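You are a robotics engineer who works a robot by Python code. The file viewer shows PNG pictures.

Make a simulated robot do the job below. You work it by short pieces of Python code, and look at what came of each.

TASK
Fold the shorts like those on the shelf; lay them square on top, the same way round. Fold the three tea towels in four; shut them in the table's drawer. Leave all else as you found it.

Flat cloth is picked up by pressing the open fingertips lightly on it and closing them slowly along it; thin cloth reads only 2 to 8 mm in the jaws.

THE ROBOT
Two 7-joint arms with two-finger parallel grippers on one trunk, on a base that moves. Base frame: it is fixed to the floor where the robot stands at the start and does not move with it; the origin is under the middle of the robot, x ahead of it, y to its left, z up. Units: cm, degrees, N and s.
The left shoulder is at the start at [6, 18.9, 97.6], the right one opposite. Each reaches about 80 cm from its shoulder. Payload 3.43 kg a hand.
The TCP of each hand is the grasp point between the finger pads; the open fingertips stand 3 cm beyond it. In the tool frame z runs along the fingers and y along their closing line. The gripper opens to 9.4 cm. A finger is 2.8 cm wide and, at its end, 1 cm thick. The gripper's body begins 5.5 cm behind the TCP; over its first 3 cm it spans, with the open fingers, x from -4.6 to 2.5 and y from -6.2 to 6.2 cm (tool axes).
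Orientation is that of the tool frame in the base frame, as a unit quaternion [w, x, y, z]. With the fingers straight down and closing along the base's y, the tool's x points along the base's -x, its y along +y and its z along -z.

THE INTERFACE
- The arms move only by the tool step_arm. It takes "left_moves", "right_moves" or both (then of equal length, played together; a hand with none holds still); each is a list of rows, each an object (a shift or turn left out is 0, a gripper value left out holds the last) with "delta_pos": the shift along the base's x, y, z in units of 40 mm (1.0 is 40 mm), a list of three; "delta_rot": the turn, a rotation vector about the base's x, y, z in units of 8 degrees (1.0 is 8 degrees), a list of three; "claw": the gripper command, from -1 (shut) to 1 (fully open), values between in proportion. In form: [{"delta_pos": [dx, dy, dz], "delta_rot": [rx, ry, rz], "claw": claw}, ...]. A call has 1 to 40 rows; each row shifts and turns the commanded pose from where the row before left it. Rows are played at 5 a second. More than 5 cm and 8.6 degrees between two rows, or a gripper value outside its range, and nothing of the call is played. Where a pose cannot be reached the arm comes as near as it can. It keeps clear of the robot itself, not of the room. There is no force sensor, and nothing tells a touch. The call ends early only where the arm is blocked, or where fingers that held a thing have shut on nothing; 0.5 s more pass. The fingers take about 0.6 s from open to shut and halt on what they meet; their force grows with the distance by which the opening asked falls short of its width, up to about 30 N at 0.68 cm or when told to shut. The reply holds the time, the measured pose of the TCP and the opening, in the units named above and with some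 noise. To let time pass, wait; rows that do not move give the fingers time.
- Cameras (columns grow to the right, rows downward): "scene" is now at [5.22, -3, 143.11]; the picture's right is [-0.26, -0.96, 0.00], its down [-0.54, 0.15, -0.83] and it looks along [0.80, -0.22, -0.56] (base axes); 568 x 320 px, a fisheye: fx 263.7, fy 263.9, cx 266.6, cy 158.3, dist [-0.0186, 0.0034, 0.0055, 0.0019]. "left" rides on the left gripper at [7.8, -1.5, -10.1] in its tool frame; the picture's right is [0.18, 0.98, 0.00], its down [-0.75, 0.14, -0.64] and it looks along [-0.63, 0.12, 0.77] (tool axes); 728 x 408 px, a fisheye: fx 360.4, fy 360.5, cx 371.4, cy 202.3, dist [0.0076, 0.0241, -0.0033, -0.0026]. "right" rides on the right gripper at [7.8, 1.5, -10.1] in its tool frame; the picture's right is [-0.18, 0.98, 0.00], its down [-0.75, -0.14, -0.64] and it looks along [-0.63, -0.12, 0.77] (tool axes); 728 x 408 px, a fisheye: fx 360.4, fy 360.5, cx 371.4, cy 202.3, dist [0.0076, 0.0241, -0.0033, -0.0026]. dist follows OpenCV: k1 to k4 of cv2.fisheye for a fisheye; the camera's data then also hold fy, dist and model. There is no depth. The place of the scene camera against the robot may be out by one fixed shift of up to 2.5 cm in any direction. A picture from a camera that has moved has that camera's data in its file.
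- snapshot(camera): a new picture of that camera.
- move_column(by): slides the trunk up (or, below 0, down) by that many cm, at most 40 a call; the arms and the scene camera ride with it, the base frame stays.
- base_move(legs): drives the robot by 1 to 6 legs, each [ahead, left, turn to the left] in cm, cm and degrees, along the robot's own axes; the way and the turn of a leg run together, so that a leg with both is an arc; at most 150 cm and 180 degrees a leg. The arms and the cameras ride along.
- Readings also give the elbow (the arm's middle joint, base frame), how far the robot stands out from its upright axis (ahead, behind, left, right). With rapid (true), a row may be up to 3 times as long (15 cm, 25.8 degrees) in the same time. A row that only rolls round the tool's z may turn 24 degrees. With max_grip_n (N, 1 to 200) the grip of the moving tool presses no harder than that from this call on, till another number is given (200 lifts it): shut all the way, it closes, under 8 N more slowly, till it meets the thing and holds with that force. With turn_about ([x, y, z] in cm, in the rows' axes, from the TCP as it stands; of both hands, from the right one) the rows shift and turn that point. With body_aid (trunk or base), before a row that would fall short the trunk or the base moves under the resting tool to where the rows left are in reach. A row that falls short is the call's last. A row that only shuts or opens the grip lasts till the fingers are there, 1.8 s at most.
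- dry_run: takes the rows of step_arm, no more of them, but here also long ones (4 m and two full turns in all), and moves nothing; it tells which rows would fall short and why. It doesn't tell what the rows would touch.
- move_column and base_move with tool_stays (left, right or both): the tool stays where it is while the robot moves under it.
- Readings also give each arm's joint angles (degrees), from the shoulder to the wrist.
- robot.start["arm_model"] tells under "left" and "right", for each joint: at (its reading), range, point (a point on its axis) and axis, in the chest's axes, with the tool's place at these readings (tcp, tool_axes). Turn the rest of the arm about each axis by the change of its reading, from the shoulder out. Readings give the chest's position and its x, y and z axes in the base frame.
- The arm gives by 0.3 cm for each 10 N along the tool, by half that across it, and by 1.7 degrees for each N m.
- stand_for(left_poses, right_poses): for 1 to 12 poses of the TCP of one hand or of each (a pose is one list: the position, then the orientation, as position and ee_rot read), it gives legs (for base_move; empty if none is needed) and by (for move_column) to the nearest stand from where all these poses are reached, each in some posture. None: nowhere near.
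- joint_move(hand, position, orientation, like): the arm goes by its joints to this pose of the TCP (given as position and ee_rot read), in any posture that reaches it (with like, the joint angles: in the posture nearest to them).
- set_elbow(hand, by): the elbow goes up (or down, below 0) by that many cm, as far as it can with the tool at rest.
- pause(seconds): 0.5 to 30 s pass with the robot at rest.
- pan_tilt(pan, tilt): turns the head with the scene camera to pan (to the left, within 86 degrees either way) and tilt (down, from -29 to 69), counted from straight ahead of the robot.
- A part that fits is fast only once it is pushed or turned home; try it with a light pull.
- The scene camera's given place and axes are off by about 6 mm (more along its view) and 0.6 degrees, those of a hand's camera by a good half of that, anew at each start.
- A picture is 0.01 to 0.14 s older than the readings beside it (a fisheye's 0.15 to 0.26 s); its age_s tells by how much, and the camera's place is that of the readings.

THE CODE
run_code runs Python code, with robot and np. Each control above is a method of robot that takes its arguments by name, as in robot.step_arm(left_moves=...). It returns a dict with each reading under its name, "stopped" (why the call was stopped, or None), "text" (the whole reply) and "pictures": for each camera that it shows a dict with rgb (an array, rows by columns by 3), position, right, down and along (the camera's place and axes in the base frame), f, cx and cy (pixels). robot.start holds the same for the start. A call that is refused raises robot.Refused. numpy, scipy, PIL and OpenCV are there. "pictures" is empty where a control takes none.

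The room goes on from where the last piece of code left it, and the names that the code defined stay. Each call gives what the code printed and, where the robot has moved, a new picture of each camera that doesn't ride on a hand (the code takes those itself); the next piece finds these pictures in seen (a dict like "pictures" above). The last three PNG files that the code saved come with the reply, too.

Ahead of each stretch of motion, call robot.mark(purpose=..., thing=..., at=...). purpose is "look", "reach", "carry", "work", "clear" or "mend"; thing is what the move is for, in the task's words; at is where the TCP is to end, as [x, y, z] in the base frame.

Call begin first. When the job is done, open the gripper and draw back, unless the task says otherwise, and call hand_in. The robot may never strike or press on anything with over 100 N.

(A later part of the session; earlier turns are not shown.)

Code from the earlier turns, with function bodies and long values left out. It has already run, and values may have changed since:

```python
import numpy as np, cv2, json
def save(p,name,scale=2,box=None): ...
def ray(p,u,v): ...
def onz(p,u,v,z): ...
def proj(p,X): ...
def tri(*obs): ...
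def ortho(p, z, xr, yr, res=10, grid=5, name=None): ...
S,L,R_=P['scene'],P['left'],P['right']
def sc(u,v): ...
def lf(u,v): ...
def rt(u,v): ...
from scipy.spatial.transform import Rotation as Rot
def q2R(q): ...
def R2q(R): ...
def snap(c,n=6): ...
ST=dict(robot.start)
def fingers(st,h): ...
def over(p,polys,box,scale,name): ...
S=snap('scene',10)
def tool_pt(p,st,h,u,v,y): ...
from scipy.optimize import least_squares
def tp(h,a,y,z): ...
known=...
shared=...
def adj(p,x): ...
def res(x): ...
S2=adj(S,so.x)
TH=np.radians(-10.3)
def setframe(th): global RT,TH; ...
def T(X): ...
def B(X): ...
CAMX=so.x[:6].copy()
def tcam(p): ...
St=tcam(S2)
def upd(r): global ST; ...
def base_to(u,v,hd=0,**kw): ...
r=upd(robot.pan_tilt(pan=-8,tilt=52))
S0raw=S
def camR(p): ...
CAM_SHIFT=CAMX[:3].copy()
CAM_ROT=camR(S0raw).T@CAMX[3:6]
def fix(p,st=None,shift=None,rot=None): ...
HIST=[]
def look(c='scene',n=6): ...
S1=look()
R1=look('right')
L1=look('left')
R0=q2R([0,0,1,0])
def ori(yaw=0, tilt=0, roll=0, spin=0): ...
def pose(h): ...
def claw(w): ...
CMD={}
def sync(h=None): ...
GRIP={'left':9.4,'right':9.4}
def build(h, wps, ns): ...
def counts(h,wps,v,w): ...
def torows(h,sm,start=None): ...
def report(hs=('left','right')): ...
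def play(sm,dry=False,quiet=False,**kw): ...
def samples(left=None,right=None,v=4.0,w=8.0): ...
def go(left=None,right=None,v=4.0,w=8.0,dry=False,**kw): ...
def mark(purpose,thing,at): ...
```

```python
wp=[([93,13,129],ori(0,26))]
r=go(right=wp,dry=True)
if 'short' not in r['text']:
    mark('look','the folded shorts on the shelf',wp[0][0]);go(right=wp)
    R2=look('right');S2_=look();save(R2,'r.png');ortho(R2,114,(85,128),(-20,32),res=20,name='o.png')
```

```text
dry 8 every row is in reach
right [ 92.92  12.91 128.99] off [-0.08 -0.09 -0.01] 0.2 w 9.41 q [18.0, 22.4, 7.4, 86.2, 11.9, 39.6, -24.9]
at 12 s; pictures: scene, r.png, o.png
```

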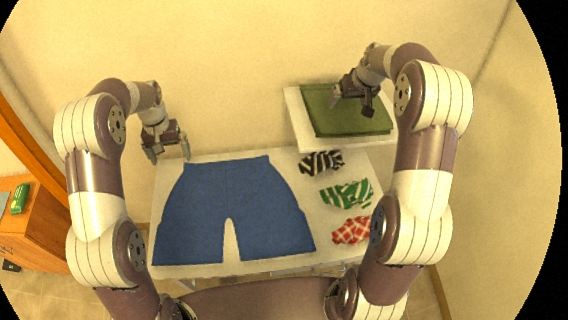

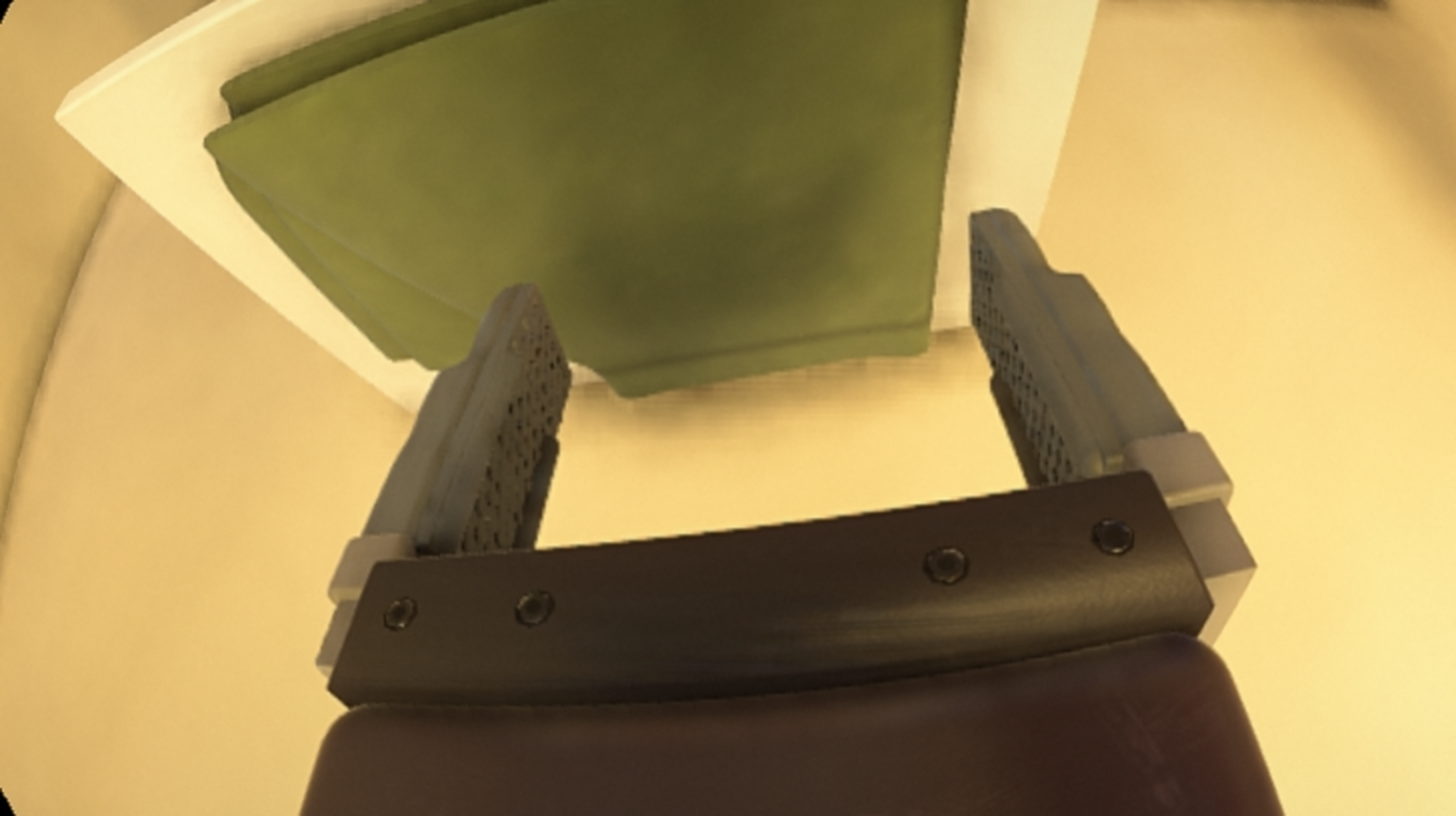

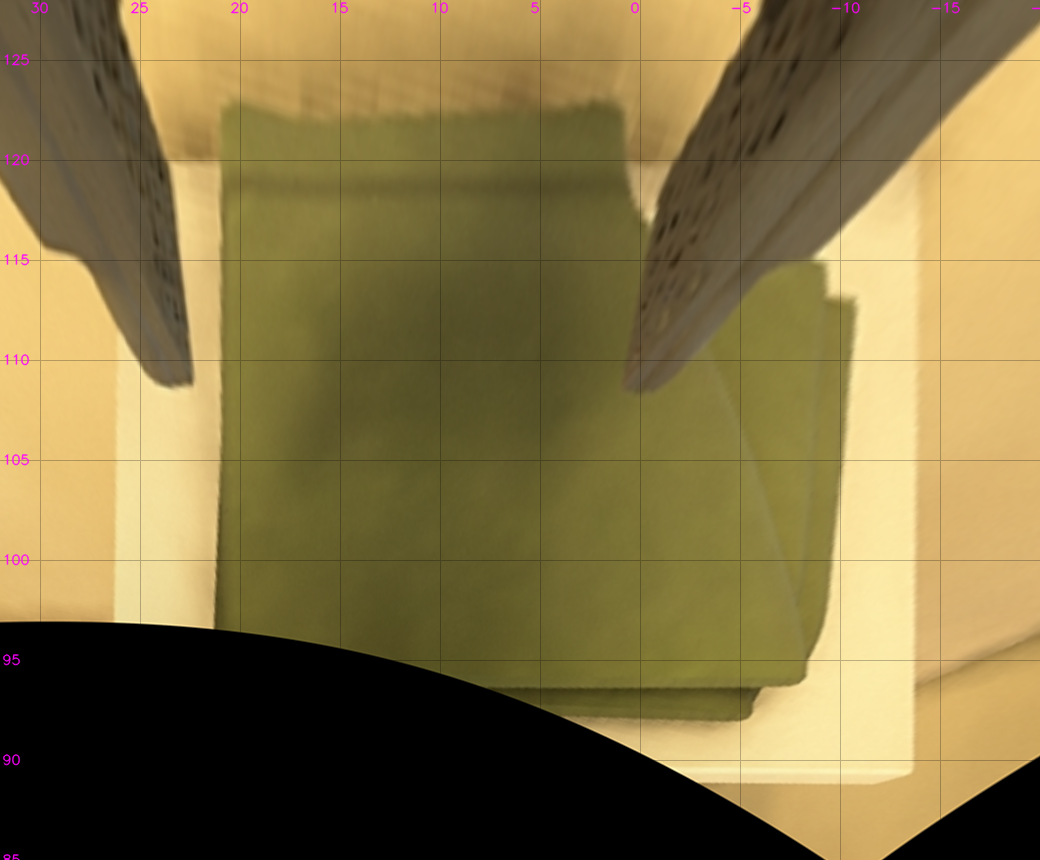

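```python
def rawt(p): return tcam(p)
pS0=dict(S0raw);pS0['st']=dict(robot.start);pS0['cam']='scene'
pL0=dict(L);pL0['st']=dict(robot.start);pL0['cam']='left'
pR0=dict(R_);pR0['st']=dict(robot.start);pR0['cam']='right'
pS1,pR1,pL1,pR2,pS2=HIST[:5]
def o2px(cam,z,xr,yr,res,c,r): return tuple(proj(cam,np.array([xr[1]-(r+0.)/res,yr[1]-c/res,z])))
s1=lambda c,r:(pS1,*o2px(S1,75.8,(60,130),(-20,95),11,c,r))
s0=lambda c,r:(pS0,*o2px(St,75.5,(50,130),(-25,95),10,c,r))
h2=lambda p,u,v:(p,u/2-.25,v/2-.25)
s0b=lambda u,v:(pS0,155+u/10-.5,60+v/10-.5)
PTS={
'hemR':[s1(812,668),s0(719,584),h2(pR1,629,26)],
'notchR':[s1(794,468),h2(pR1,693,215),s0(705,410)],
'crotch':[s1(454,457),h2(pR1,1043,193)],
'waistR':[s1(677,122),h2(pR1,848,468),h2(pL1,335,304),s0(597,80)],
'waistL':[s1(231,116),h2(pL1,764,374),s0(170,58)],
'notchL':[s1(112,482),h2(pR1,1316,172),h2(pL1,1006,52)],
'tabFL':[s1(72,80),h2(pR1,1263,430),h2(pL1,900,427)],
'shelfFR':[s0b(1288,392),h2(pR1,171,607),h2(pR2,56,118)],
'pileWR':[s0b(795,120),h2(pR2,626,397)],
'pileWL':[s0b(388,157),h2(pR2,929,351)],
'pileFR':[s0b(1045,300),h2(pR2,205,146),h2(pR1,262,667)],
'hRoot_L':[(pS0,*shared[0][0]),(pL0,*shared[0][1][1:])],
'hRoot_R':[(pS0,*shared[1][0]),(pL0,*shared[1][1][1:])],
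'hCorner_R':[(pS0,*shared[2][0]),(pL0,*shared[2][1][1:])],
'drawerBL':[(pS0,*shared[3][0]),(pL0,*shared[3][1][1:])],
'footR':[(pS0,*shared[4][0]),(pL0,*shared[4][1][1:]),(pR0,*shared[4][2][1:])],
'footL':[(pS0,*shared[5][0]),(pL0,*shared[5][1][1:]),(pR0,*shared[5][2][1:])],
}
print(pR1['position'],pR1['st']['right_position'])
save(pS2,'a.png',8,(275,35,420,160))
save(pS2,'b.png',8,(120,100,220,180))
over(pR1,list(fingers(pR1['st'],'right')),(180,60,680,300),3,'c.png')
```

```text
[ 65.91  20.33 133.3 ] [73.26, 17.57, 123.21]
at 12 s; pictures: a.png, b.png, c.png
```

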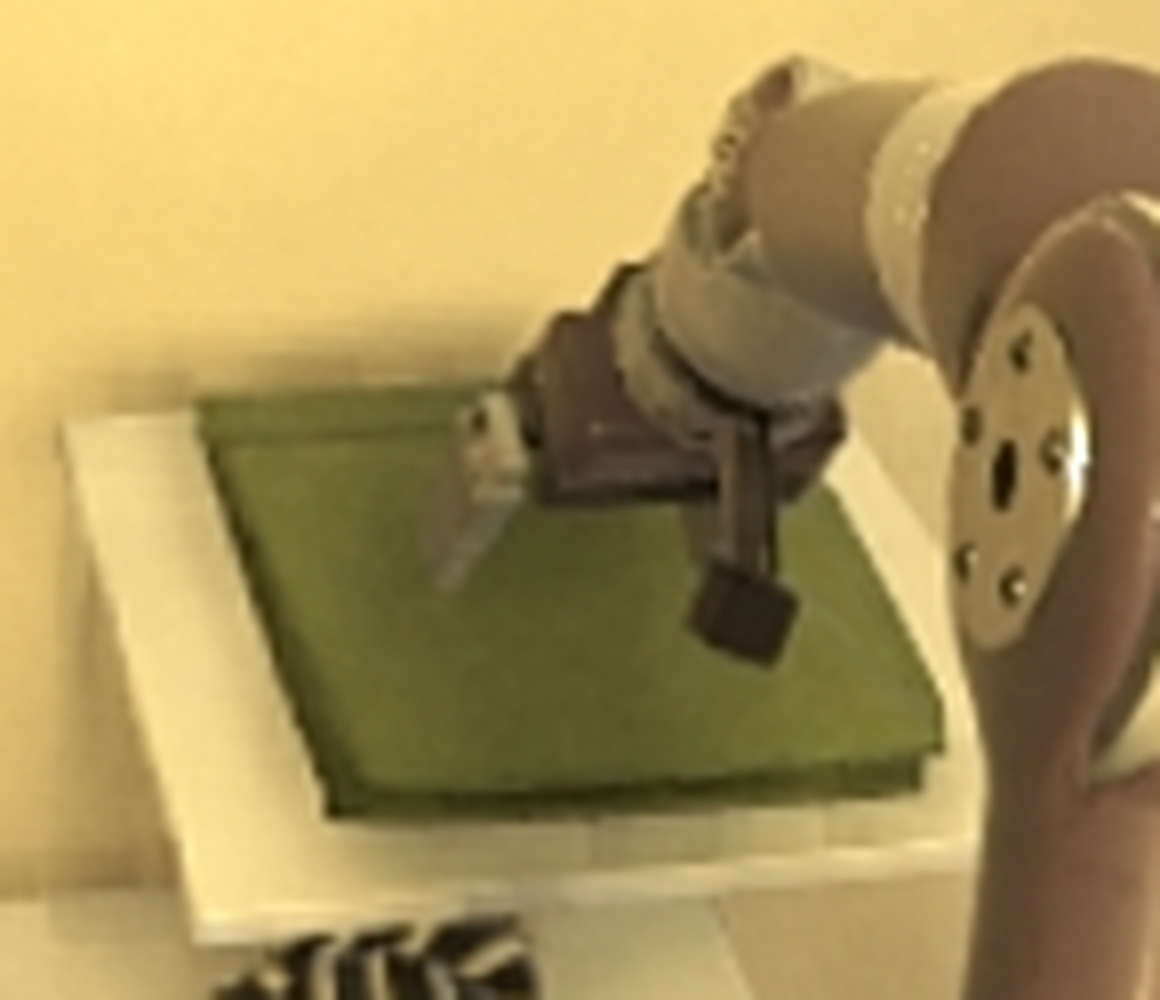

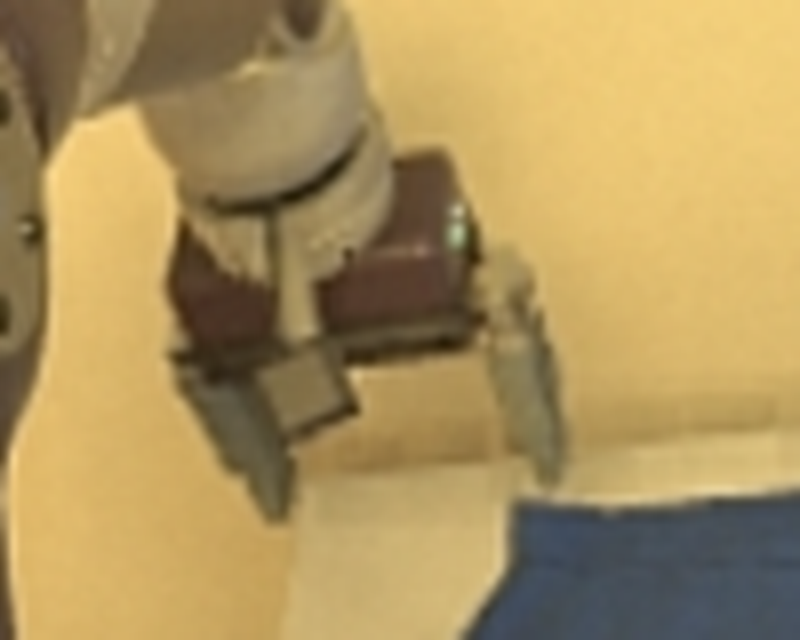

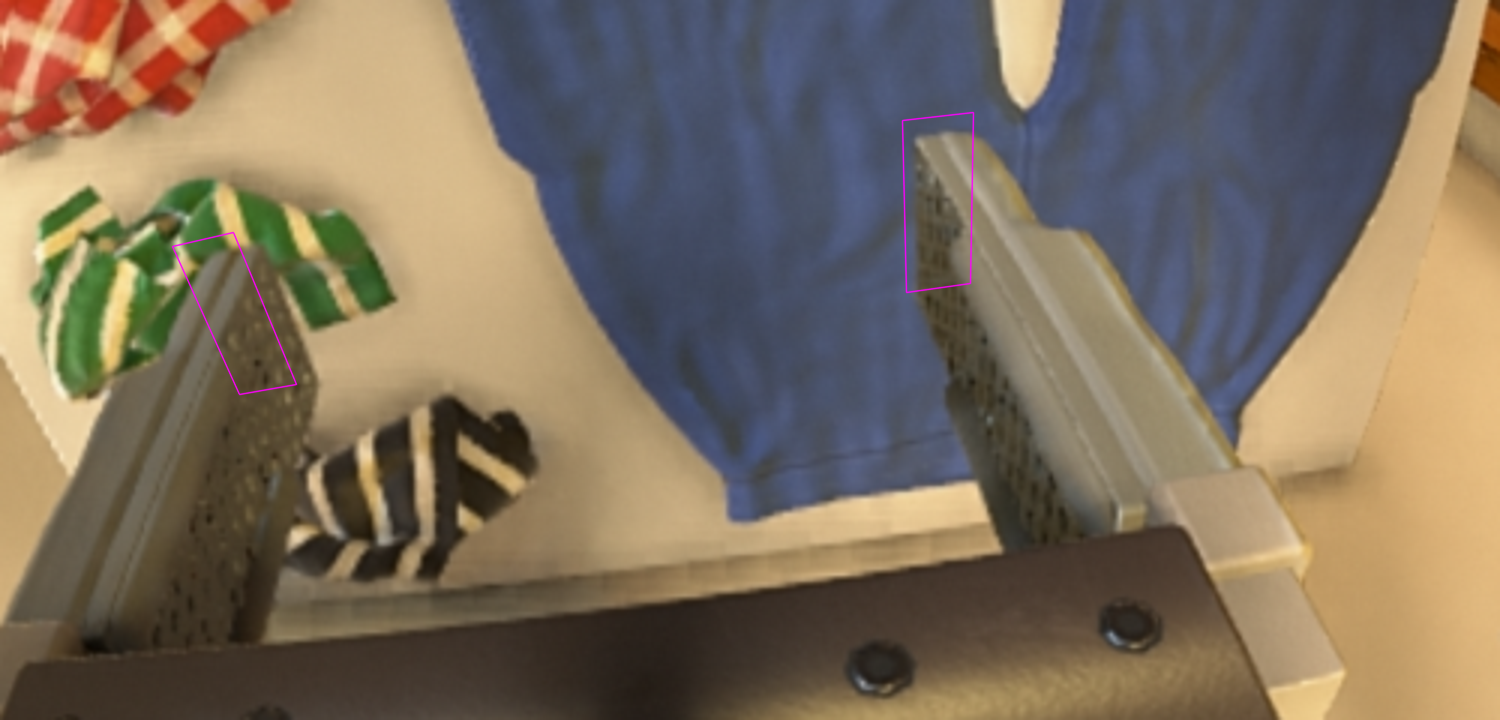

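```python
a8=lambda u,v:(pS2,275+u/8-.5,35+v/8-.5)
b8=lambda u,v:(pS2,120+u/8-.5,100+v/8-.5)
PTS['pileWL'].append(a8(195,400));PTS['pileFR'].append(a8(945,735))
PTS['shelfFL']=[s0b(82,470),a8(192,925)]
PTS['shelfBL']=[s0b(268,205),a8(62,425)]
PTS['pileFLlow']=[s0b(256,392),a8(328,818)]
PTS['pileFRlow']=[a8(922,775),h2(pR2,222,88)]
def tpw(st,h,a,y,z): return np.array(st[h+'_position'])+q2R(st[h+'_ee_rot']).apply([a,y,z])
# known tool points: (picture, hand, tool xyz, pixel)
KN=[(pS0,'left',(1.3,5.1,3),known[0][1]),(pS0,'left',(1.3,-5.1,3),known[1][1]),(pS0,'right',(1.3,5.1,3),known[2][1]),(pS0,'right',(1.3,-5.1,3),known[3][1]),
(pS2,'left',(1.3,5.1,3),b8(278,522)[1:]),(pS2,'left',(1.3,-5.1,3),b8(548,487)[1:]),(pS2,'right',(1.3,5.1,3),a8(445,590)[1:]),
(pR1,'right',(1.35,4.7,3),(180+916/3-.5,60+138/3-.5)),(pR1,'right',(-1.35,4.7,3),(180+920/3-.5,60+305/3-.5)),(pR1,'right',(1.35,-4.7,3),(180+262/3-.5,60+247/3-.5)),(pR1,'right',(-1.35,-4.7,3),(180+319/3-.5,60+385/3-.5)),
(pL1,'left',(1.35,4.7,3),(983/2-.5,306/2-.5)),(pL1,'left',(-1.35,4.7,3),(939/2-.5,404/2-.5)),(pL1,'left',(1.35,-4.7,3),(513/2-.5,226/2-.5)),(pL1,'left',(-1.35,-4.7,3),(512/2-.5,340/2-.5))]
def cal(p,c):
    M=camR(p)
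    if p['cam']=='scene':
        return adj(p,np.r_[np.array(p['st']['chest axes']).T@c[18:21]+M@c[0:3],M@c[3:6]])
    i=6 if p['cam']=='left' else 12
    return adj(p,np.r_[M@c[i:i+3],M@c[i+3:i+6]])
def bundle(PTS,KN,extra=None):
    names=list(PTS)
    def res(x):
        c=x[:21];r=[];cache={}
        def C(p):
            if id(p) not in cache:cache[id(p)]=cal(p,c)
            return cache[id(p)]
        for p,h,t,uv in KN:r+=list((proj(C(p),tpw(p['st'],h,*t))-uv)/(1.5 if p['cam']=='scene' else 1.5))
        for i,n in enumerate(names):
            X=x[21+3*i:24+3*i]
            for p,u,v in PTS[n]:r+=list((proj(C(p),X)-(u,v))/(.8 if p['cam']=='scene' else 2))
            if n.startswith('foot'):r.append(X[2]/.5)
        r+=list(c[:3]/.5)+list(c[3:6]/.45)+list(c[6:9]/.25)+list(c[9:12]/.3)+list(c[12:15]/.25)+list(c[15:18]/.3)+list(c[18:21]/1.2)
        return np.array(r)
    x0=np.r_[np.zeros(21),np.concatenate([tri(*PTS[n])[0] for n in names])]
    so=least_squares(res,x0,loss='soft_l1');c=so.x[:21];print(c.round(2).reshape(-1,3))
    W={}
    for i,n in enumerate(names):
        X=so.x[21+3*i:24+3*i];W[n]=T(X);print(n,T(X).round(1),[(proj(cal(p,c),X)-(u,v)).round(1).tolist() for p,u,v in PTS[n]])
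    print([(proj(cal(p,c),tpw(p['st'],h,*t))-uv).round(1).tolist() for p,h,t,uv in KN])
    return c,W
CAL,WP=bundle(PTS,KN)
def look(c='scene',n=6):
    p=snap(c,n);p['st']=dict(ST);p['cam']=c;HIST.append(p)
    return tcam(cal(p,CAL))
def tc(p): return tcam(cal(p,CAL))
```

```text
[[ 0.01 -0.07 -0.32]
 [ 0.65 -0.01  0.26]
 [ 0.1  -0.64  0.63]
 [-0.2  -0.25 -0.25]
 [-0.28 -0.05 -0.31]
 [ 0.31 -0.03 -0.29]
 [-0.29  0.24  1.  ]]
hemR [68.2 21.5 78.5] [[0.0, -0.8], [0.1, 0.1], [0.2, -1.5]]
notchR [85.4 22.8 78.2] [[0.3, 0.7], [0.7, 1.7], [0.0, -0.0]]
crotch [87.4 53.1 77.5] [[-0.0, -0.2], [-0.1, -0.7]]
waistR [116.7  33.   78.2] [[-0.1, -0.3], [-0.0, -0.1], [-0.9, 0.4], [-0.2, 0.7]]
waistL [115.8  72.   80.2] [[-0.2, -0.2], [-1.5, 0.4], [-0.6, 0.7]]
notchL [86.2 84.  76.5] [[-0.1, -0.9], [-0.1, -6.2], [-0.1, 0.1]]
tabFL [121.6  86.9  77.2] [[0.2, -0.2], [0.3, -1.3], [0.2, 0.4]]
shelfFR [ 89.5 -15.2 112.9] [[0.4, -0.3], [-2.6, 1.8], [1.7, -1.7]]
pileWR [118.2   2.3 115.9] [[0.1, -0.2], [0.2, -0.4]]
pileWL [119.4  20.6 115.1] [[0.3, 0.0], [0.7, -0.8], [0.2, -0.4]]
pileFR [ 93.2  -7.1 115.2] [[0.3, -0.1], [2.3, -0.5], [-2.4, 2.6], [0.2, 0.6]]
hRoot_L [64.8 22.9 68.7] [[0.0, 0.1], [-0.0, 0.2]]
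hRoot_R [64.3 10.  69.3] [[0.0, 0.1], [-0.0, 0.2]]
hCorner_R [61.3 10.  68.9] [[0.0, 0.9], [-0.2, 1.2]]
drawerBL [67.3 40.8 60.6] [[0.0, 0.0], [-0.0, 0.0]]
footR [ 67.5 -11.1  -0.1] [[-0.2, -0.1], [-1.4, -0.2], [0.5, -0.5]]
footL [68.9 81.4 -0. ] [[0.5, -0.1], [1.3, 0.5], [0.1, -0.3]]
shelfFL [ 89.6  27.2 112.5] [[-0.2, 0.2], [0.2, -0.2]]
shelfBL [120.6  26.7 113. ] [[0.0, -0.0], [-0.0, 0.0]]
pileFLlow [ 93.1  21.2 113.7] [[0.2, -0.2], [-0.2, 0.2]]
pileFRlow [ 91.2  -4.6 115.1] [[-0.3, 0.3], [-0.3, 0.4]]
[[-0.6, 0.6], [-1.8, 0.4], [0.4, -2.5], [-1.9, -2.0], [-0.5, 0.9], [-1.2, 1.3], [1.3, -1.2], [0.3, 1.0], [-0.6, -0.8], [-0.4, -0.6], [-0.3, 1.6], [-0.4, -0.7], [-0.4, 0.1], [0.5, -0.0], [0.8, -0.2]]
at 12 s; pictures: none, as the robot has not moved
```

```python
def enh(im,lo=None,hi=None,g=1.0):
    a=im.astype(float);lo=np.percentile(a,1) if lo is None else lo;hi=np.percentile(a,99) if hi is None else hi
    return (np.clip((a-lo)/(hi-lo),0,1)**g*255).astype(np.uint8)
p=snap('right',16)
save(enh(p['rgb'],10,170),'a.png',6,(80,0,300,200))
save(enh(S0raw['rgb'],20,190),'b.png',14,(172,66,272,106))
save(enh(pR1['rgb'],10,190),'c.png',10,(110,305,190,375))
```

```text
at 12 s; pictures: a.png, b.png, c.png
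```

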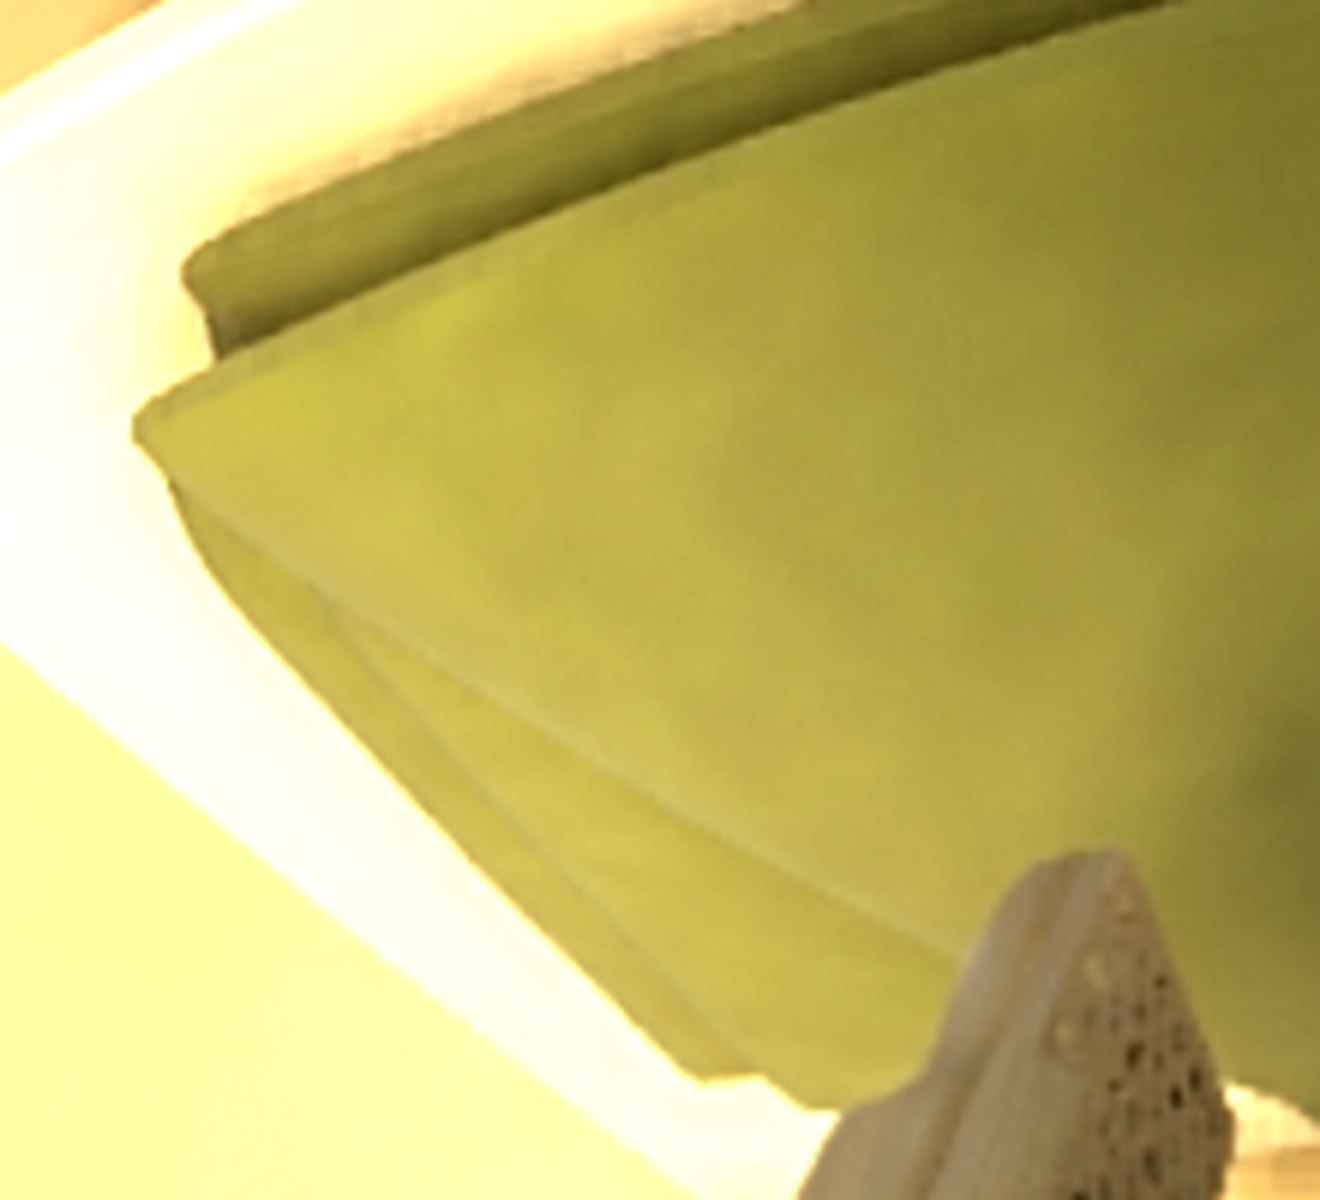

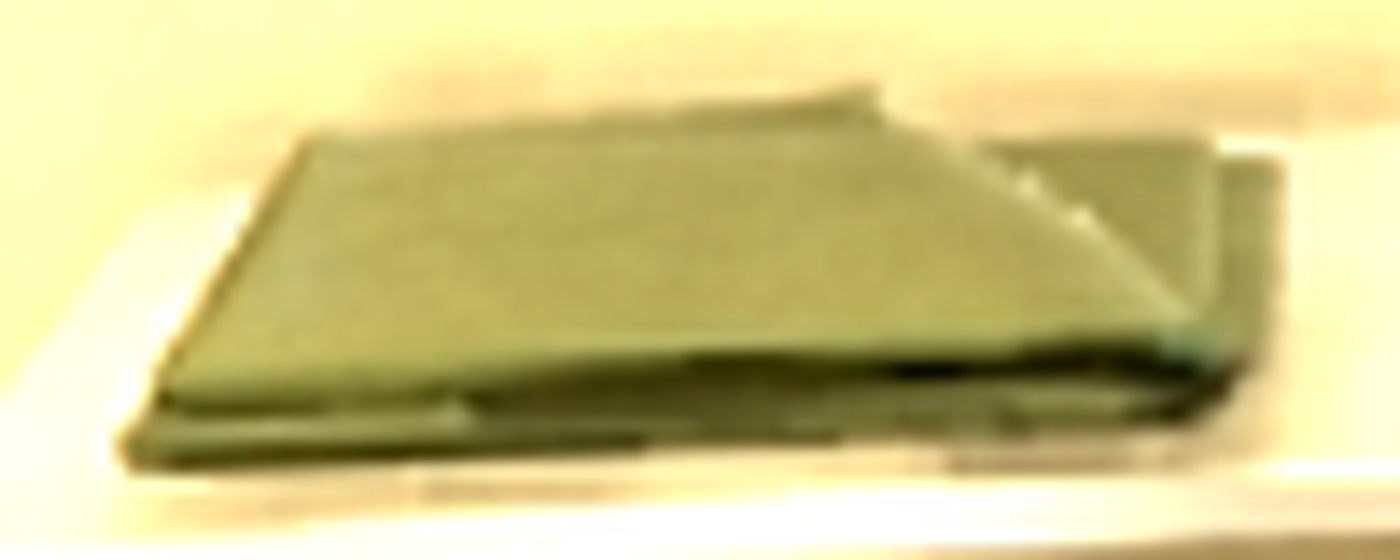

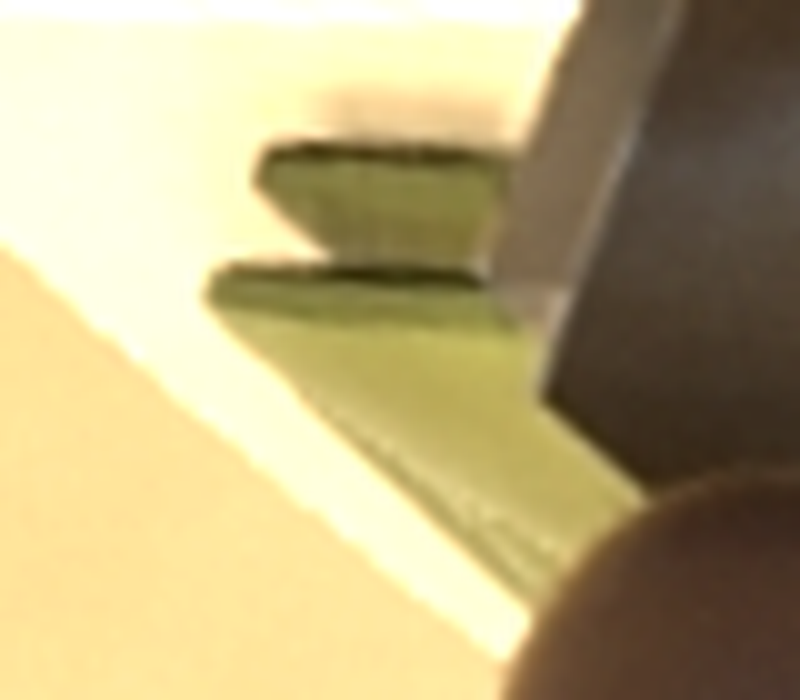

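```python
AM=robot.start['arm_model']
def _rot(ax,a):
    x,y,z=ax;K=np.array([[0,-z,y],[z,0,-x],[-y,x,0]]);return np.eye(3)+np.sin(a)*K+(1-np.cos(a))*K@K
_M={h:dict(ax=[np.array(a)/np.linalg.norm(a) for a in AM[h]['axis']],pt=np.array(AM[h]['point']),at=np.array(AM[h]['at']),tcp=np.array(AM[h]['tcp']),R=Rot.from_matrix(np.array(AM[h]['tool_axes']).T).as_matrix(),rng=np.array(AM[h]['range'])) for h in AM}
def fk(h,q):
    m=_M[h];R=np.eye(3);t=np.zeros(3);pts=[];axs=[]
    for i in range(7):
        pts.append(R@m['pt'][i]+t);axs.append(R@m['ax'][i])
        Ri=_rot(m['ax'][i],np.radians(q[i]-m['at'][i]));ti=m['pt'][i]-Ri@m['pt'][i]
        t=R@ti+t;R=R@Ri
    return R@m['tcp']+t,R@m['R'],np.array(pts),np.array(axs)
def ik(h,p,R,stand,q0=None,margin=2):
    # stand=(u,v,heading rel. table,chest z)
    C=_rot([0,0,1],np.radians(stand[2]));o=np.array([stand[0],stand[1],stand[3]])
    pc=C.T@(np.array(p,float)-o);Rc=C.T@R.as_matrix();m=_M[h];lo=m['rng'][:,0]+margin;hi=m['rng'][:,1]-margin
    q=np.clip(np.array(ST[h+'_joint angles'] if q0 is None else q0,float),lo,hi)
    for it in range(80):
        t,Rm,pts,axs=fk(h,q);e=np.r_[pc-t,Rot.from_matrix(Rc@Rm.T).as_rotvec()*20]
        if np.linalg.norm(e)<.02:break
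        J=np.r_[np.cross(axs,t-pts).T,axs.T*20];free=np.ones(7,bool)
        for _ in range(3):
            Jf=J*free;dq=np.degrees(Jf.T@np.linalg.solve(Jf@Jf.T+np.eye(6)*2,e))
            bad=((q>=hi-1e-6)&(dq>0))|((q<=lo+1e-6)&(dq<0))
            if not bad.any():break
            free&=~bad
        dq*=min(1,15/max(abs(dq).max(),1e-9));q=np.clip(q+dq,lo,hi)
    t,Rm,pts,axs=fk(h,q)
    chain=np.r_[pts[1:],[t],[t+3*Rm[:,2]]]@C.T+o
    return q,float(np.linalg.norm(e)),chain
def stand_now():
    c=T(np.array(ST['chest position']));a=T(np.array(ST['chest axes'][0]));return (c[0],c[1],np.degrees(np.arctan2(a[1],a[0])),c[2])
def dens(ch): return np.concatenate([np.linspace(ch[i],ch[i+1],6) for i in range(len(ch)-1)])
def check(seq,stand,verbose=True,q0=None):
    # seq: {hand:[(p,R,..)]}
    qs={h:(q0 or {}).get(h) for h in seq};worst=0;gapmin=99
    for i in range(len(next(iter(seq.values())))):
        ch={};s=''
        for h in seq:
            qs[h],e,ch[h]=ik(h,seq[h][i][0],seq[h][i][1],stand,qs[h]);worst=max(worst,e);s+=f'{h[0]} e{e:.1f} {qs[h].round().astype(int).tolist()} '
        if len(ch)==2:
            a,b=dens(ch['left']),dens(ch['right']);g=np.linalg.norm(a[:,None]-b[None],axis=2).min();gapmin=min(gapmin,g);s+=f'gap {g:.0f}'
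        if verbose:print(i,s)
    return round(worst,2),round(gapmin,1)
print(stand_now());check({h:[pose(h)] for h in('left','right')},stand_now())
ZT=77.0
ortho(tc(pS2),ZT+.3,(60,126),(15,92),res=15,name='o.png');
ortho(tc(pL1),ZT+.3,(80,126),(25,92),res=18,name='l.png');
```

```text
(np.float64(36.999970143576576), np.float64(44.66545879507387), np.float64(0.4891676162473302), np.float64(129.57))
0 l e0.1 [2, 43, -12, 97, 0, 53, -2] r e0.0 [18, 23, 7, 86, 12, 40, -25] gap 38
at 12 s; pictures: o.png, l.png
```

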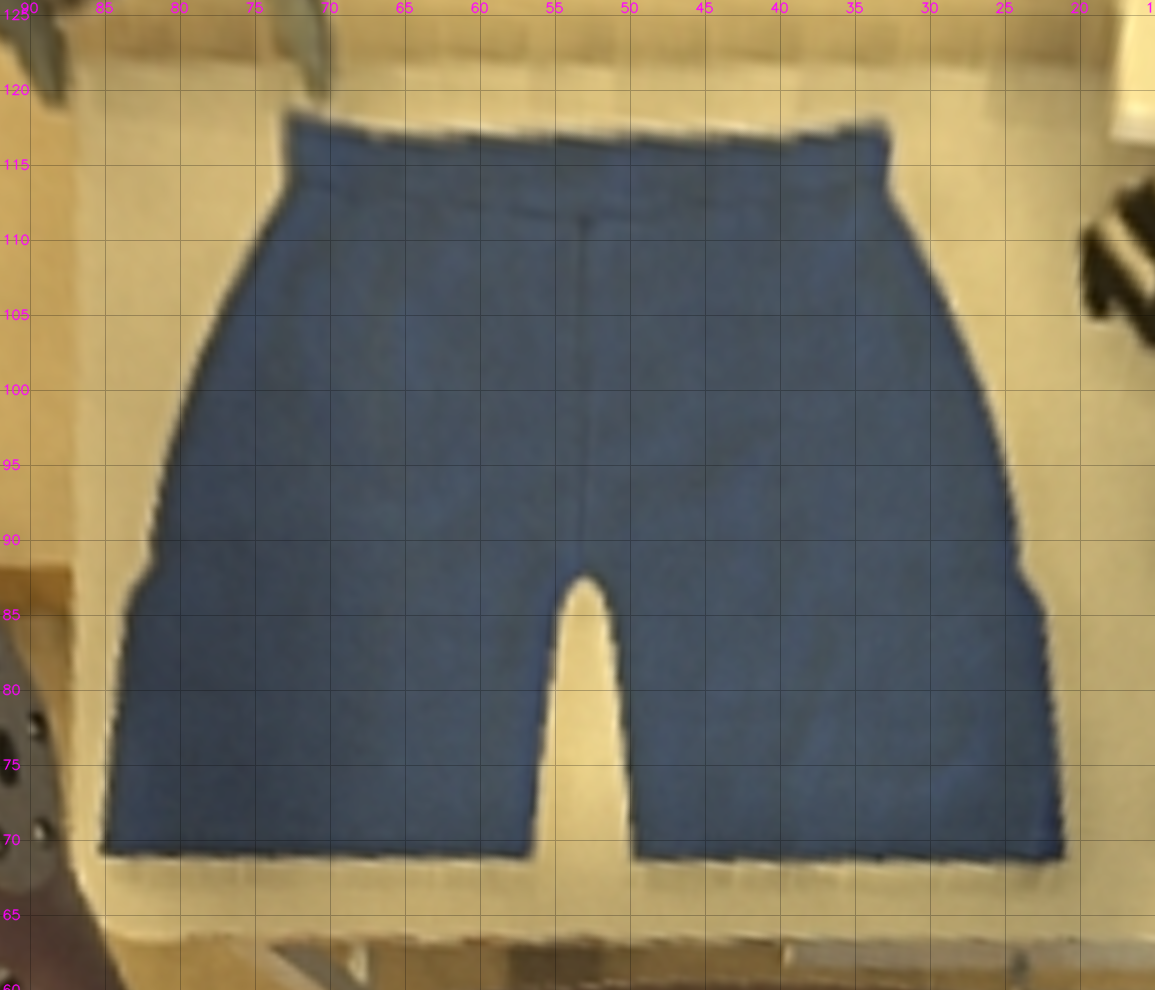

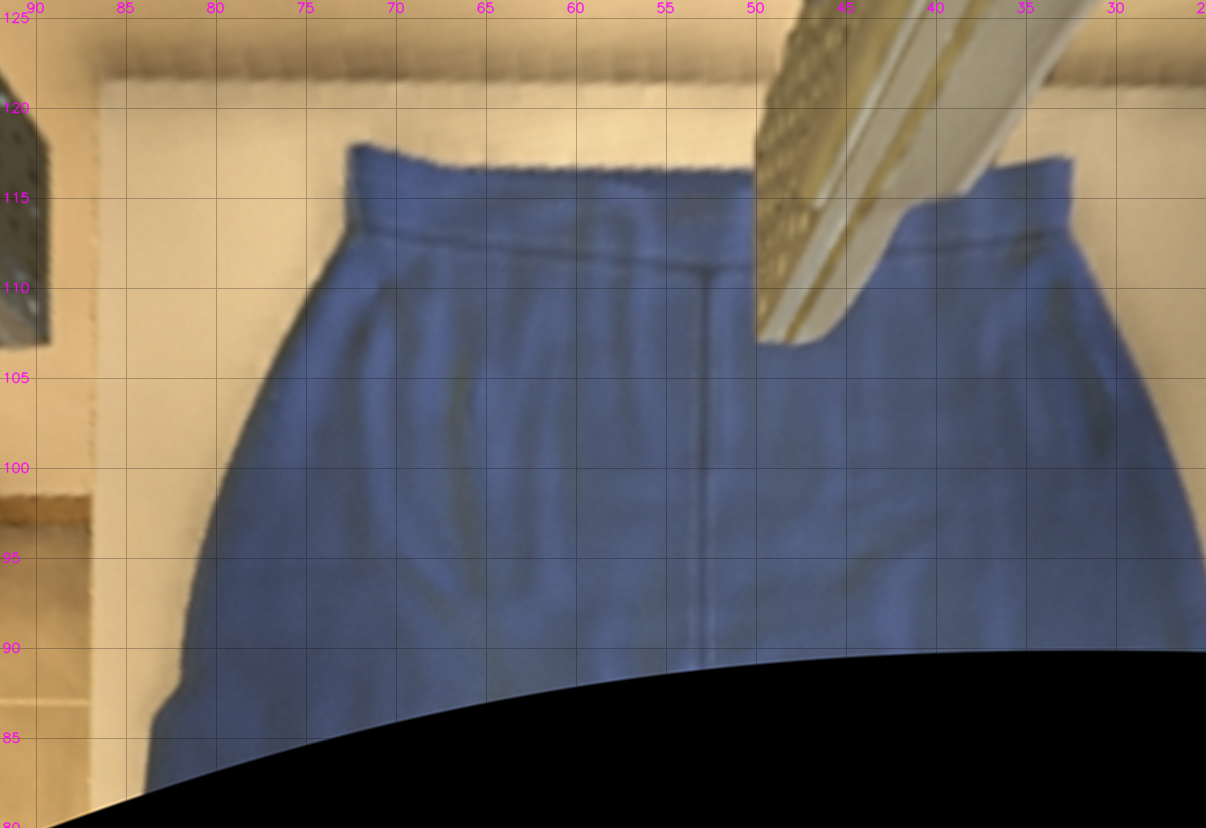

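```python
for p_,o_ in[([92,31,119],ori(-35,32)),([90,30,118],ori(-30,35)),([90,30,119],ori(-40,30))]:
    cam=np.array(p_)+o_.apply([7.8,1.5,-10.1]);c=dict(R2);c['position']=cam
    c['right']=o_.apply([-0.18,0.98,0]);c['down']=o_.apply([-.75,-.14,-.64]);c['along']=o_.apply([-.63,-.12,.77])
    print(cam.round(1),proj(c,np.array([[93,21,114],[105,21,114],[118,21,114],[93,5,114]])).round(0).tolist())
    check({'left':[pose('left')],'right':[(p_,o_)]},stand_now())
```

```text
[ 83.1  39.1 123.4] [[258.0, 169.0], [386.0, 201.0], [463.0, 220.0], [181.0, 228.0]]
0 l e0.1 [2, 43, -12, 97, 0, 53, -2] r e0.0 [-15, 22, 25, 88, -48, 34, 89] gap 29
[ 80.2  37.4 121.8] [[280.0, 176.0], [393.0, 204.0], [457.0, 220.0], [180.0, 227.0]]
0 l e0.1 [2, 43, -12, 97, 0, 53, -2] r e0.0 [-15, 11, 40, 88, -59, 28, 95] gap 31
[ 81.9  38.7 123.8] [[307.0, 176.0], [429.0, 205.0], [502.0, 223.0], [225.0, 237.0]]
0 l e0.1 [2, 43, -12, 97, 0, 53, -2] r e0.0 [-15, 20, 24, 91, -45, 35, 91] gap 29
at 12 s; pictures: none, as the robot has not moved
```

```python
wp=[([92,31,119.5],ori(-39,32))]
r=go(right=wp,dry=True)
if 'short' not in r['text']:
    mark('look','the left side of the folded shorts on the shelf',wp[0][0]);go(right=wp)
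    R3=look('right',16);pR3=HIST[-1];save(R3,'r.png');save(enh(R3['rgb'],5,170),'a.png',6,(270,130,510,260))
```

```text
dry 6 every row is in reach
right [ 91.9   31.01 119.55] off [-0.1   0.01  0.05] 0.3 w 9.41 q [-16.1, 25.2, 17.5, 91.2, -48.0, 36.5, 92.7]
at 14 s; pictures: scene, r.png, a.png
```

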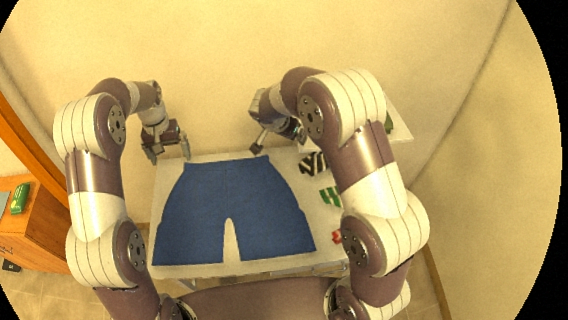

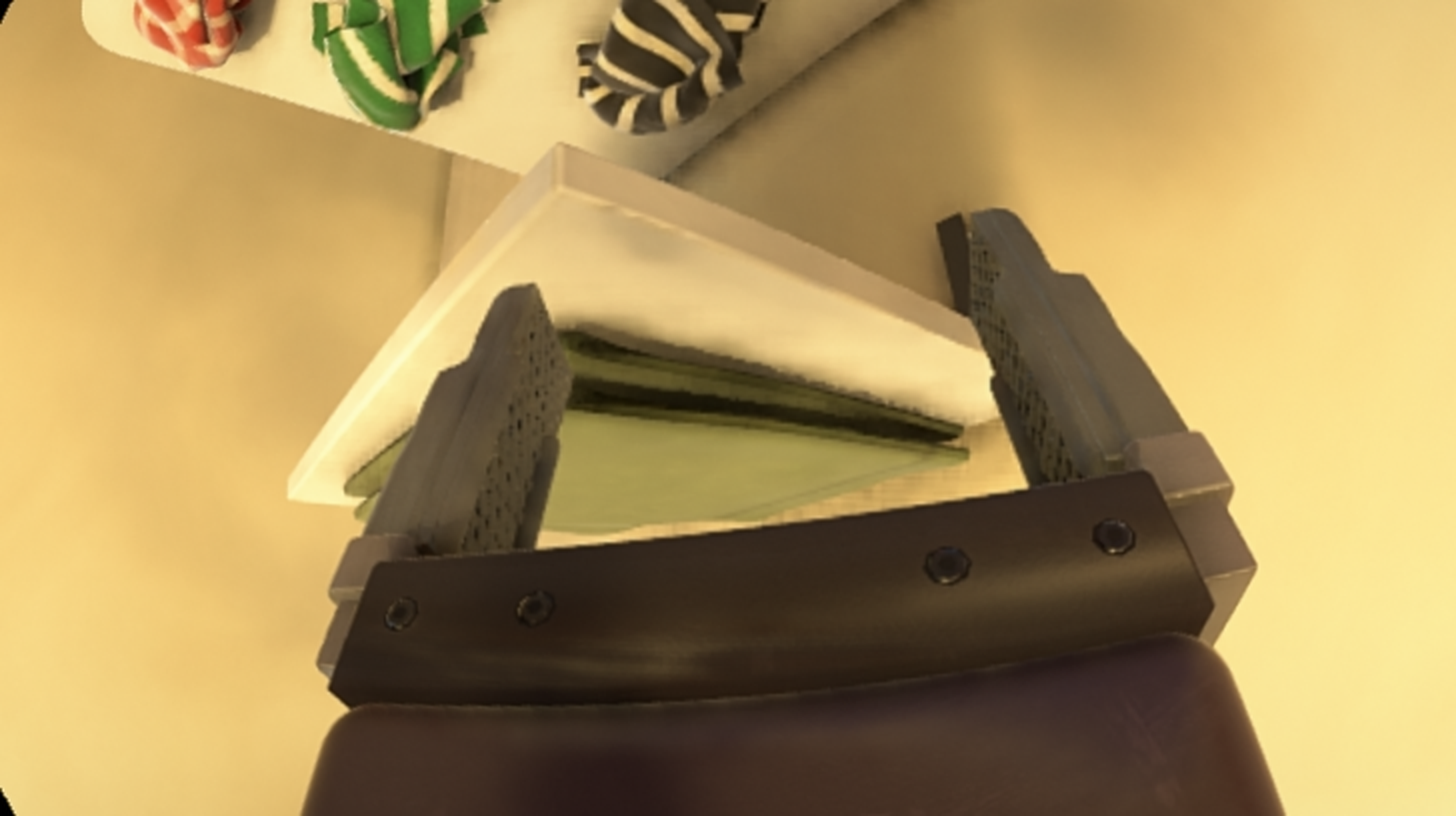

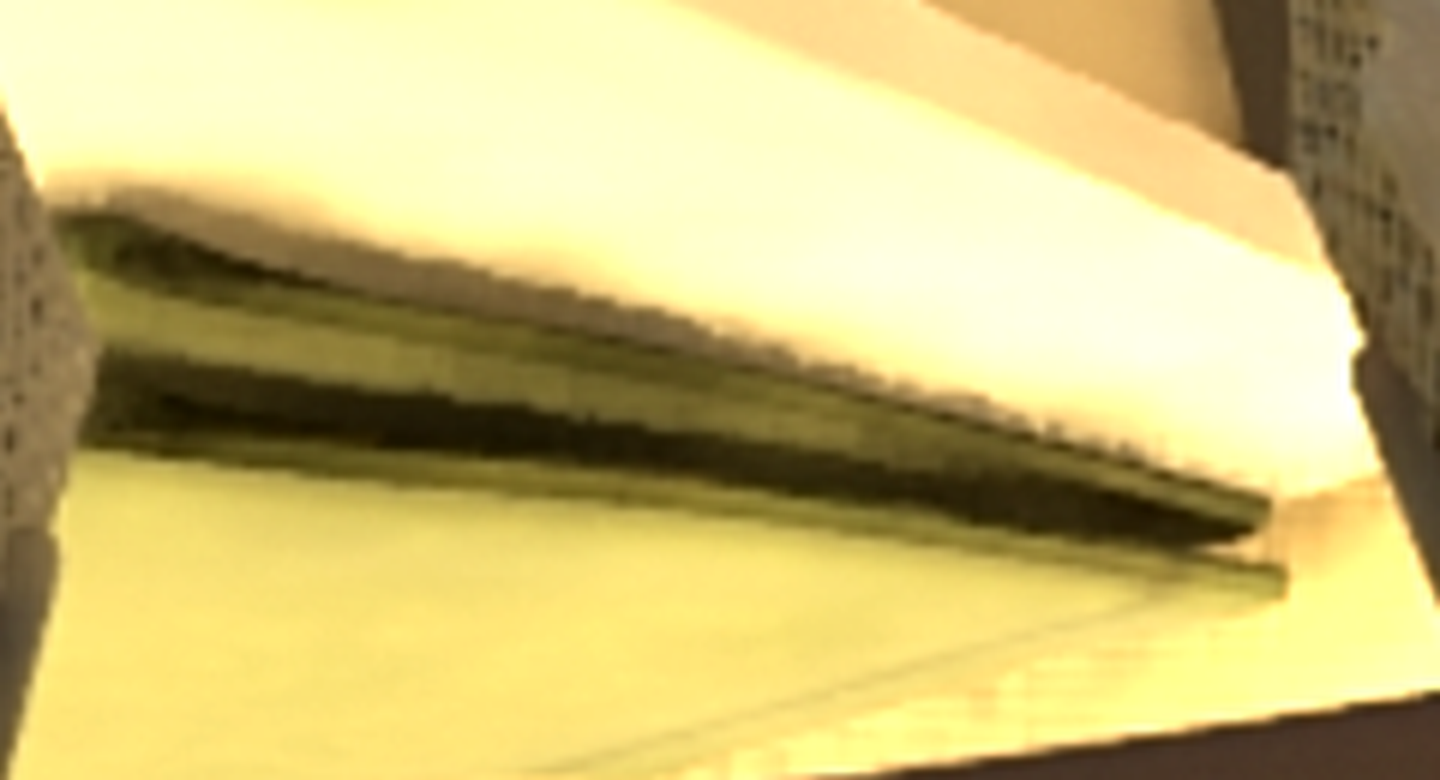

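```python
PTS['pileWL'].append(h2(pR3,969,458));PTS['shelfFL'].append(h2(pR3,559,188));PTS['shelfFR'].append(h2(pR3,289,498))
CAL,WP=bundle(PTS,KN)
def low(R,w=0):
    # offset TCP-> lowest point of the fingertips (height only) and tip centre
    c=[R.apply([a,b,3]) for a in(-1.4,1.4) for b in(-w/2-1,w/2+1)]
    return -min(x[2] for x in c)
def at(u,v,z,R,w=0):
    # TCP so that the tip centre is over (u,v) and the lowest tip corner at height z
    d=R.apply([0,0,3]);return np.array([u-d[0],v-d[1],z+low(R,w)])
def arc(t,p=1.4):
    c,s=np.cos(np.pi*t),np.sin(np.pi*t);n=(abs(c)**p+abs(s)**p)**(1/p);return c/n,s/n
def fold1(t):
    c,s=arc(t)
    RL=ori(-22*t,32+8*t);RR=ori(0,0,roll=np.interp(t,[0,.12,.5,1],[0,12,45,35]))
    return (at(113,53+16.5*c,ZT+1.2*t+14.5*s,RL),RL),(at(71.5,53+28.3*c,ZT+1.2*t+26*s,RR),RR)
print(ori(0,0,roll=30).apply([0,0,1]))
for z in(116,122):
  for st,ts in(((43,57,0,z),np.linspace(0,.42,6)),((46,42,0,z),np.linspace(.55,1,5))):
    print(st);sq=[fold1(t) for t in ts];print(check({'left':[s[0] for s in sq],'right':[s[1] for s in sq]},st,q0={'left':[0,50,10,50,0,40,0],'right':[-50,50,10,60,0,50,50]}))
```

```text
[[ 0.05 -0.11 -0.37]
 [ 0.61 -0.08  0.31]
 [ 0.1  -0.66  0.63]
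 [-0.28 -0.25 -0.25]
 [-0.28 -0.06 -0.35]
 [ 0.26 -0.05 -0.33]
 [-0.29  0.1   1.16]]
hemR [68.2 21.4 78.7] [[-0.0, -0.9], [0.0, 0.1], [0.0, -1.5]]
notchR [85.4 22.8 78.4] [[0.3, 0.7], [0.6, 1.8], [-0.0, -0.0]]
crotch [87.5 53.  77.4] [[-0.0, -0.2], [-0.1, -0.5]]
waistR [116.8  33.   78.3] [[-0.2, -0.3], [0.1, -0.0], [-1.2, 0.4], [-0.2, 0.9]]
waistL [115.7  71.9  80.5] [[-0.2, -0.2], [-1.6, 0.5], [-0.6, 0.7]]
notchL [86.2 84.  76.5] [[0.0, -0.8], [0.0, -6.0], [0.0, 0.2]]
tabFL [121.8  87.   77.2] [[0.3, -0.1], [0.3, -1.0], [0.3, 0.5]]
shelfFR [ 89.5 -15.2 113. ] [[0.2, -0.2], [-2.8, 2.0], [1.3, -0.7], [-0.4, -0.9]]
pileWR [118.2   2.3 116. ] [[0.0, -0.0], [0.0, -0.1]]
pileWL [118.9  20.5 115.5] [[0.1, -0.2], [0.8, 0.1], [0.6, -0.1], [0.1, -0.8]]
pileFR [ 93.1  -7.1 115.3] [[0.1, 0.1], [1.6, -0.0], [-2.8, 2.5], [0.1, 0.7]]
hRoot_L [64.9 22.9 68.8] [[0.0, 0.2], [-0.0, 0.4]]
hRoot_R [64.4 10.  69.3] [[0.0, 0.2], [-0.1, 0.4]]
hCorner_R [61.3 10.  68.9] [[0.1, 1.1], [-0.2, 1.3]]
drawerBL [67.1 40.7 61. ] [[0.0, 0.1], [0.0, 0.2]]
footR [ 67.6 -11.1  -0.1] [[-0.2, -0.2], [-1.4, -0.4], [0.8, -0.5]]
footL [68.9 81.5 -0. ] [[0.7, -0.1], [1.5, 0.3], [0.4, -0.2]]
shelfFL [ 89.9  27.  113.3] [[-0.0, -1.9], [0.5, -2.5], [-0.3, -2.0]]
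shelfBL [120.5  26.7 113.2] [[-0.0, 0.0], [0.0, -0.0]]
pileFLlow [ 93.   21.1 113.9] [[0.2, -0.2], [-0.1, 0.2]]
pileFRlow [ 91.2  -4.7 115.1] [[-0.5, 0.5], [-0.4, 0.7]]
[[-0.4, 0.9], [-1.8, 0.8], [0.0, -2.2], [-2.4, -1.6], [-0.5, 1.3], [-1.3, 1.7], [0.8, -0.8], [0.2, 1.3], [-0.7, -0.6], [-0.1, -0.5], [-0.0, 1.5], [-0.4, -0.7], [-0.4, -0.0], [0.5, -0.0], [0.8, -0.3]]
[ 0.         0.5       -0.8660254]
(43, 57, 0, 116)
0 l e0.0 [-7, 76, 20, 40, -17, 13, 23] r e0.0 [-62, 65, 19, 61, 0, 35, 62] gap 4
1 l e0.0 [-8, 69, 22, 45, -17, 12, 22] r e0.0 [-59, 45, 28, 79, 12, 22, 48] gap 4
2 l e0.0 [-11, 64, 23, 47, -17, 13, 22] r e0.0 [-53, 24, 40, 89, 37, 16, 19] gap 8
3 l e0.0 [-13, 61, 23, 49, -17, 14, 22] r e0.0 [-45, 2, 57, 92, 55, 20, -6] gap 12
4 l e0.0 [-15, 59, 22, 49, -16, 16, 22] r e0.0 [-34, -16, 65, 99, 63, 29, -22] gap 16
5 l e0.0 [-18, 58, 20, 48, -17, 19, 23] r e0.0 [-17, -15, 50, 117, 70, 39, -44] gap 20
(0.02, np.float64(3.6))
(46, 42, 0, 116)
0 l e0.0 [-9, 44, 30, 63, 16, 7, -18] r e0.0 [-25, -16, 48, 122, 86, 39, -52] gap 24
1 l e0.0 [-14, 50, 26, 63, 12, 3, -12] r e0.0 [-6, -14, 55, 123, 79, 42, -67] gap 29
2 l e0.0 [-17, 58, 20, 63, 10, 1, -10] r e0.0 [11, -7, 63, 117, 72, 41, -80] gap 32
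3 l e0.0 [-20, 66, 19, 57, 10, -1, -10] r e0.0 [23, 5, 70, 104, 66, 37, -89] gap 35
4 l e0.0 [-22, 72, 26, 41, 9, 1, -9] r e0.0 [31, 22, 76, 86, 64, 33, -96] gap 35
(0.02, np.float64(23.9))
(43, 57, 0, 122)
0 l e0.0 [-7, 92, 14, 29, -15, 14, 21] r e0.0 [-62, 76, 18, 53, 0, 33, 62] gap 4
1 l e0.0 [-8, 81, 20, 35, -17, 12, 22] r e0.0 [-59, 54, 29, 73, 15, 18, 45] gap 4
2 l e0.0 [-11, 75, 23, 38, -18, 12, 23] r e0.0 [-53, 29, 52, 77, 45, 14, 9] gap 8
3 l e0.0 [-13, 70, 24, 40, -19, 13, 24] r e0.0 [-45, 3, 75, 76, 61, 19, -13] gap 13
4 l e0.0 [-15, 67, 24, 41, -19, 14, 25] r e0.0 [-34, -16, 83, 85, 71, 27, -31] gap 17
5 l e0.0 [-18, 66, 23, 41, -19, 16, 26] r e0.0 [-17, -15, 68, 106, 79, 37, -55] gap 21
(0.01, np.float64(3.9))
(46, 42, 0, 122)
0 l e0.0 [-9, 48, 43, 48, 20, 5, -23] r e0.0 [-25, -15, 66, 112, 96, 39, -64] gap 25
1 l e0.0 [-14, 55, 36, 49, 18, 2, -19] r e0.0 [-6, -12, 73, 110, 86, 42, -77] gap 29
2 l e0.0 [-17, 64, 30, 47, 18, 0, -18] r e0.0 [11, -2, 79, 101, 77, 40, -87] gap 32
3 l e0.0 [-20, 74, 24, 43, 18, 0, -18] r e0.0 [23, 12, 83, 87, 69, 36, -93] gap 34
4 l e0.0 [-22, 88, 17, 34, 18, 1, -18] r e0.0 [31, 33, 83, 68, 64, 33, -96] gap 35
(0.02, np.float64(24.8))
at 14 s; pictures: none, as the robot has not moved
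```

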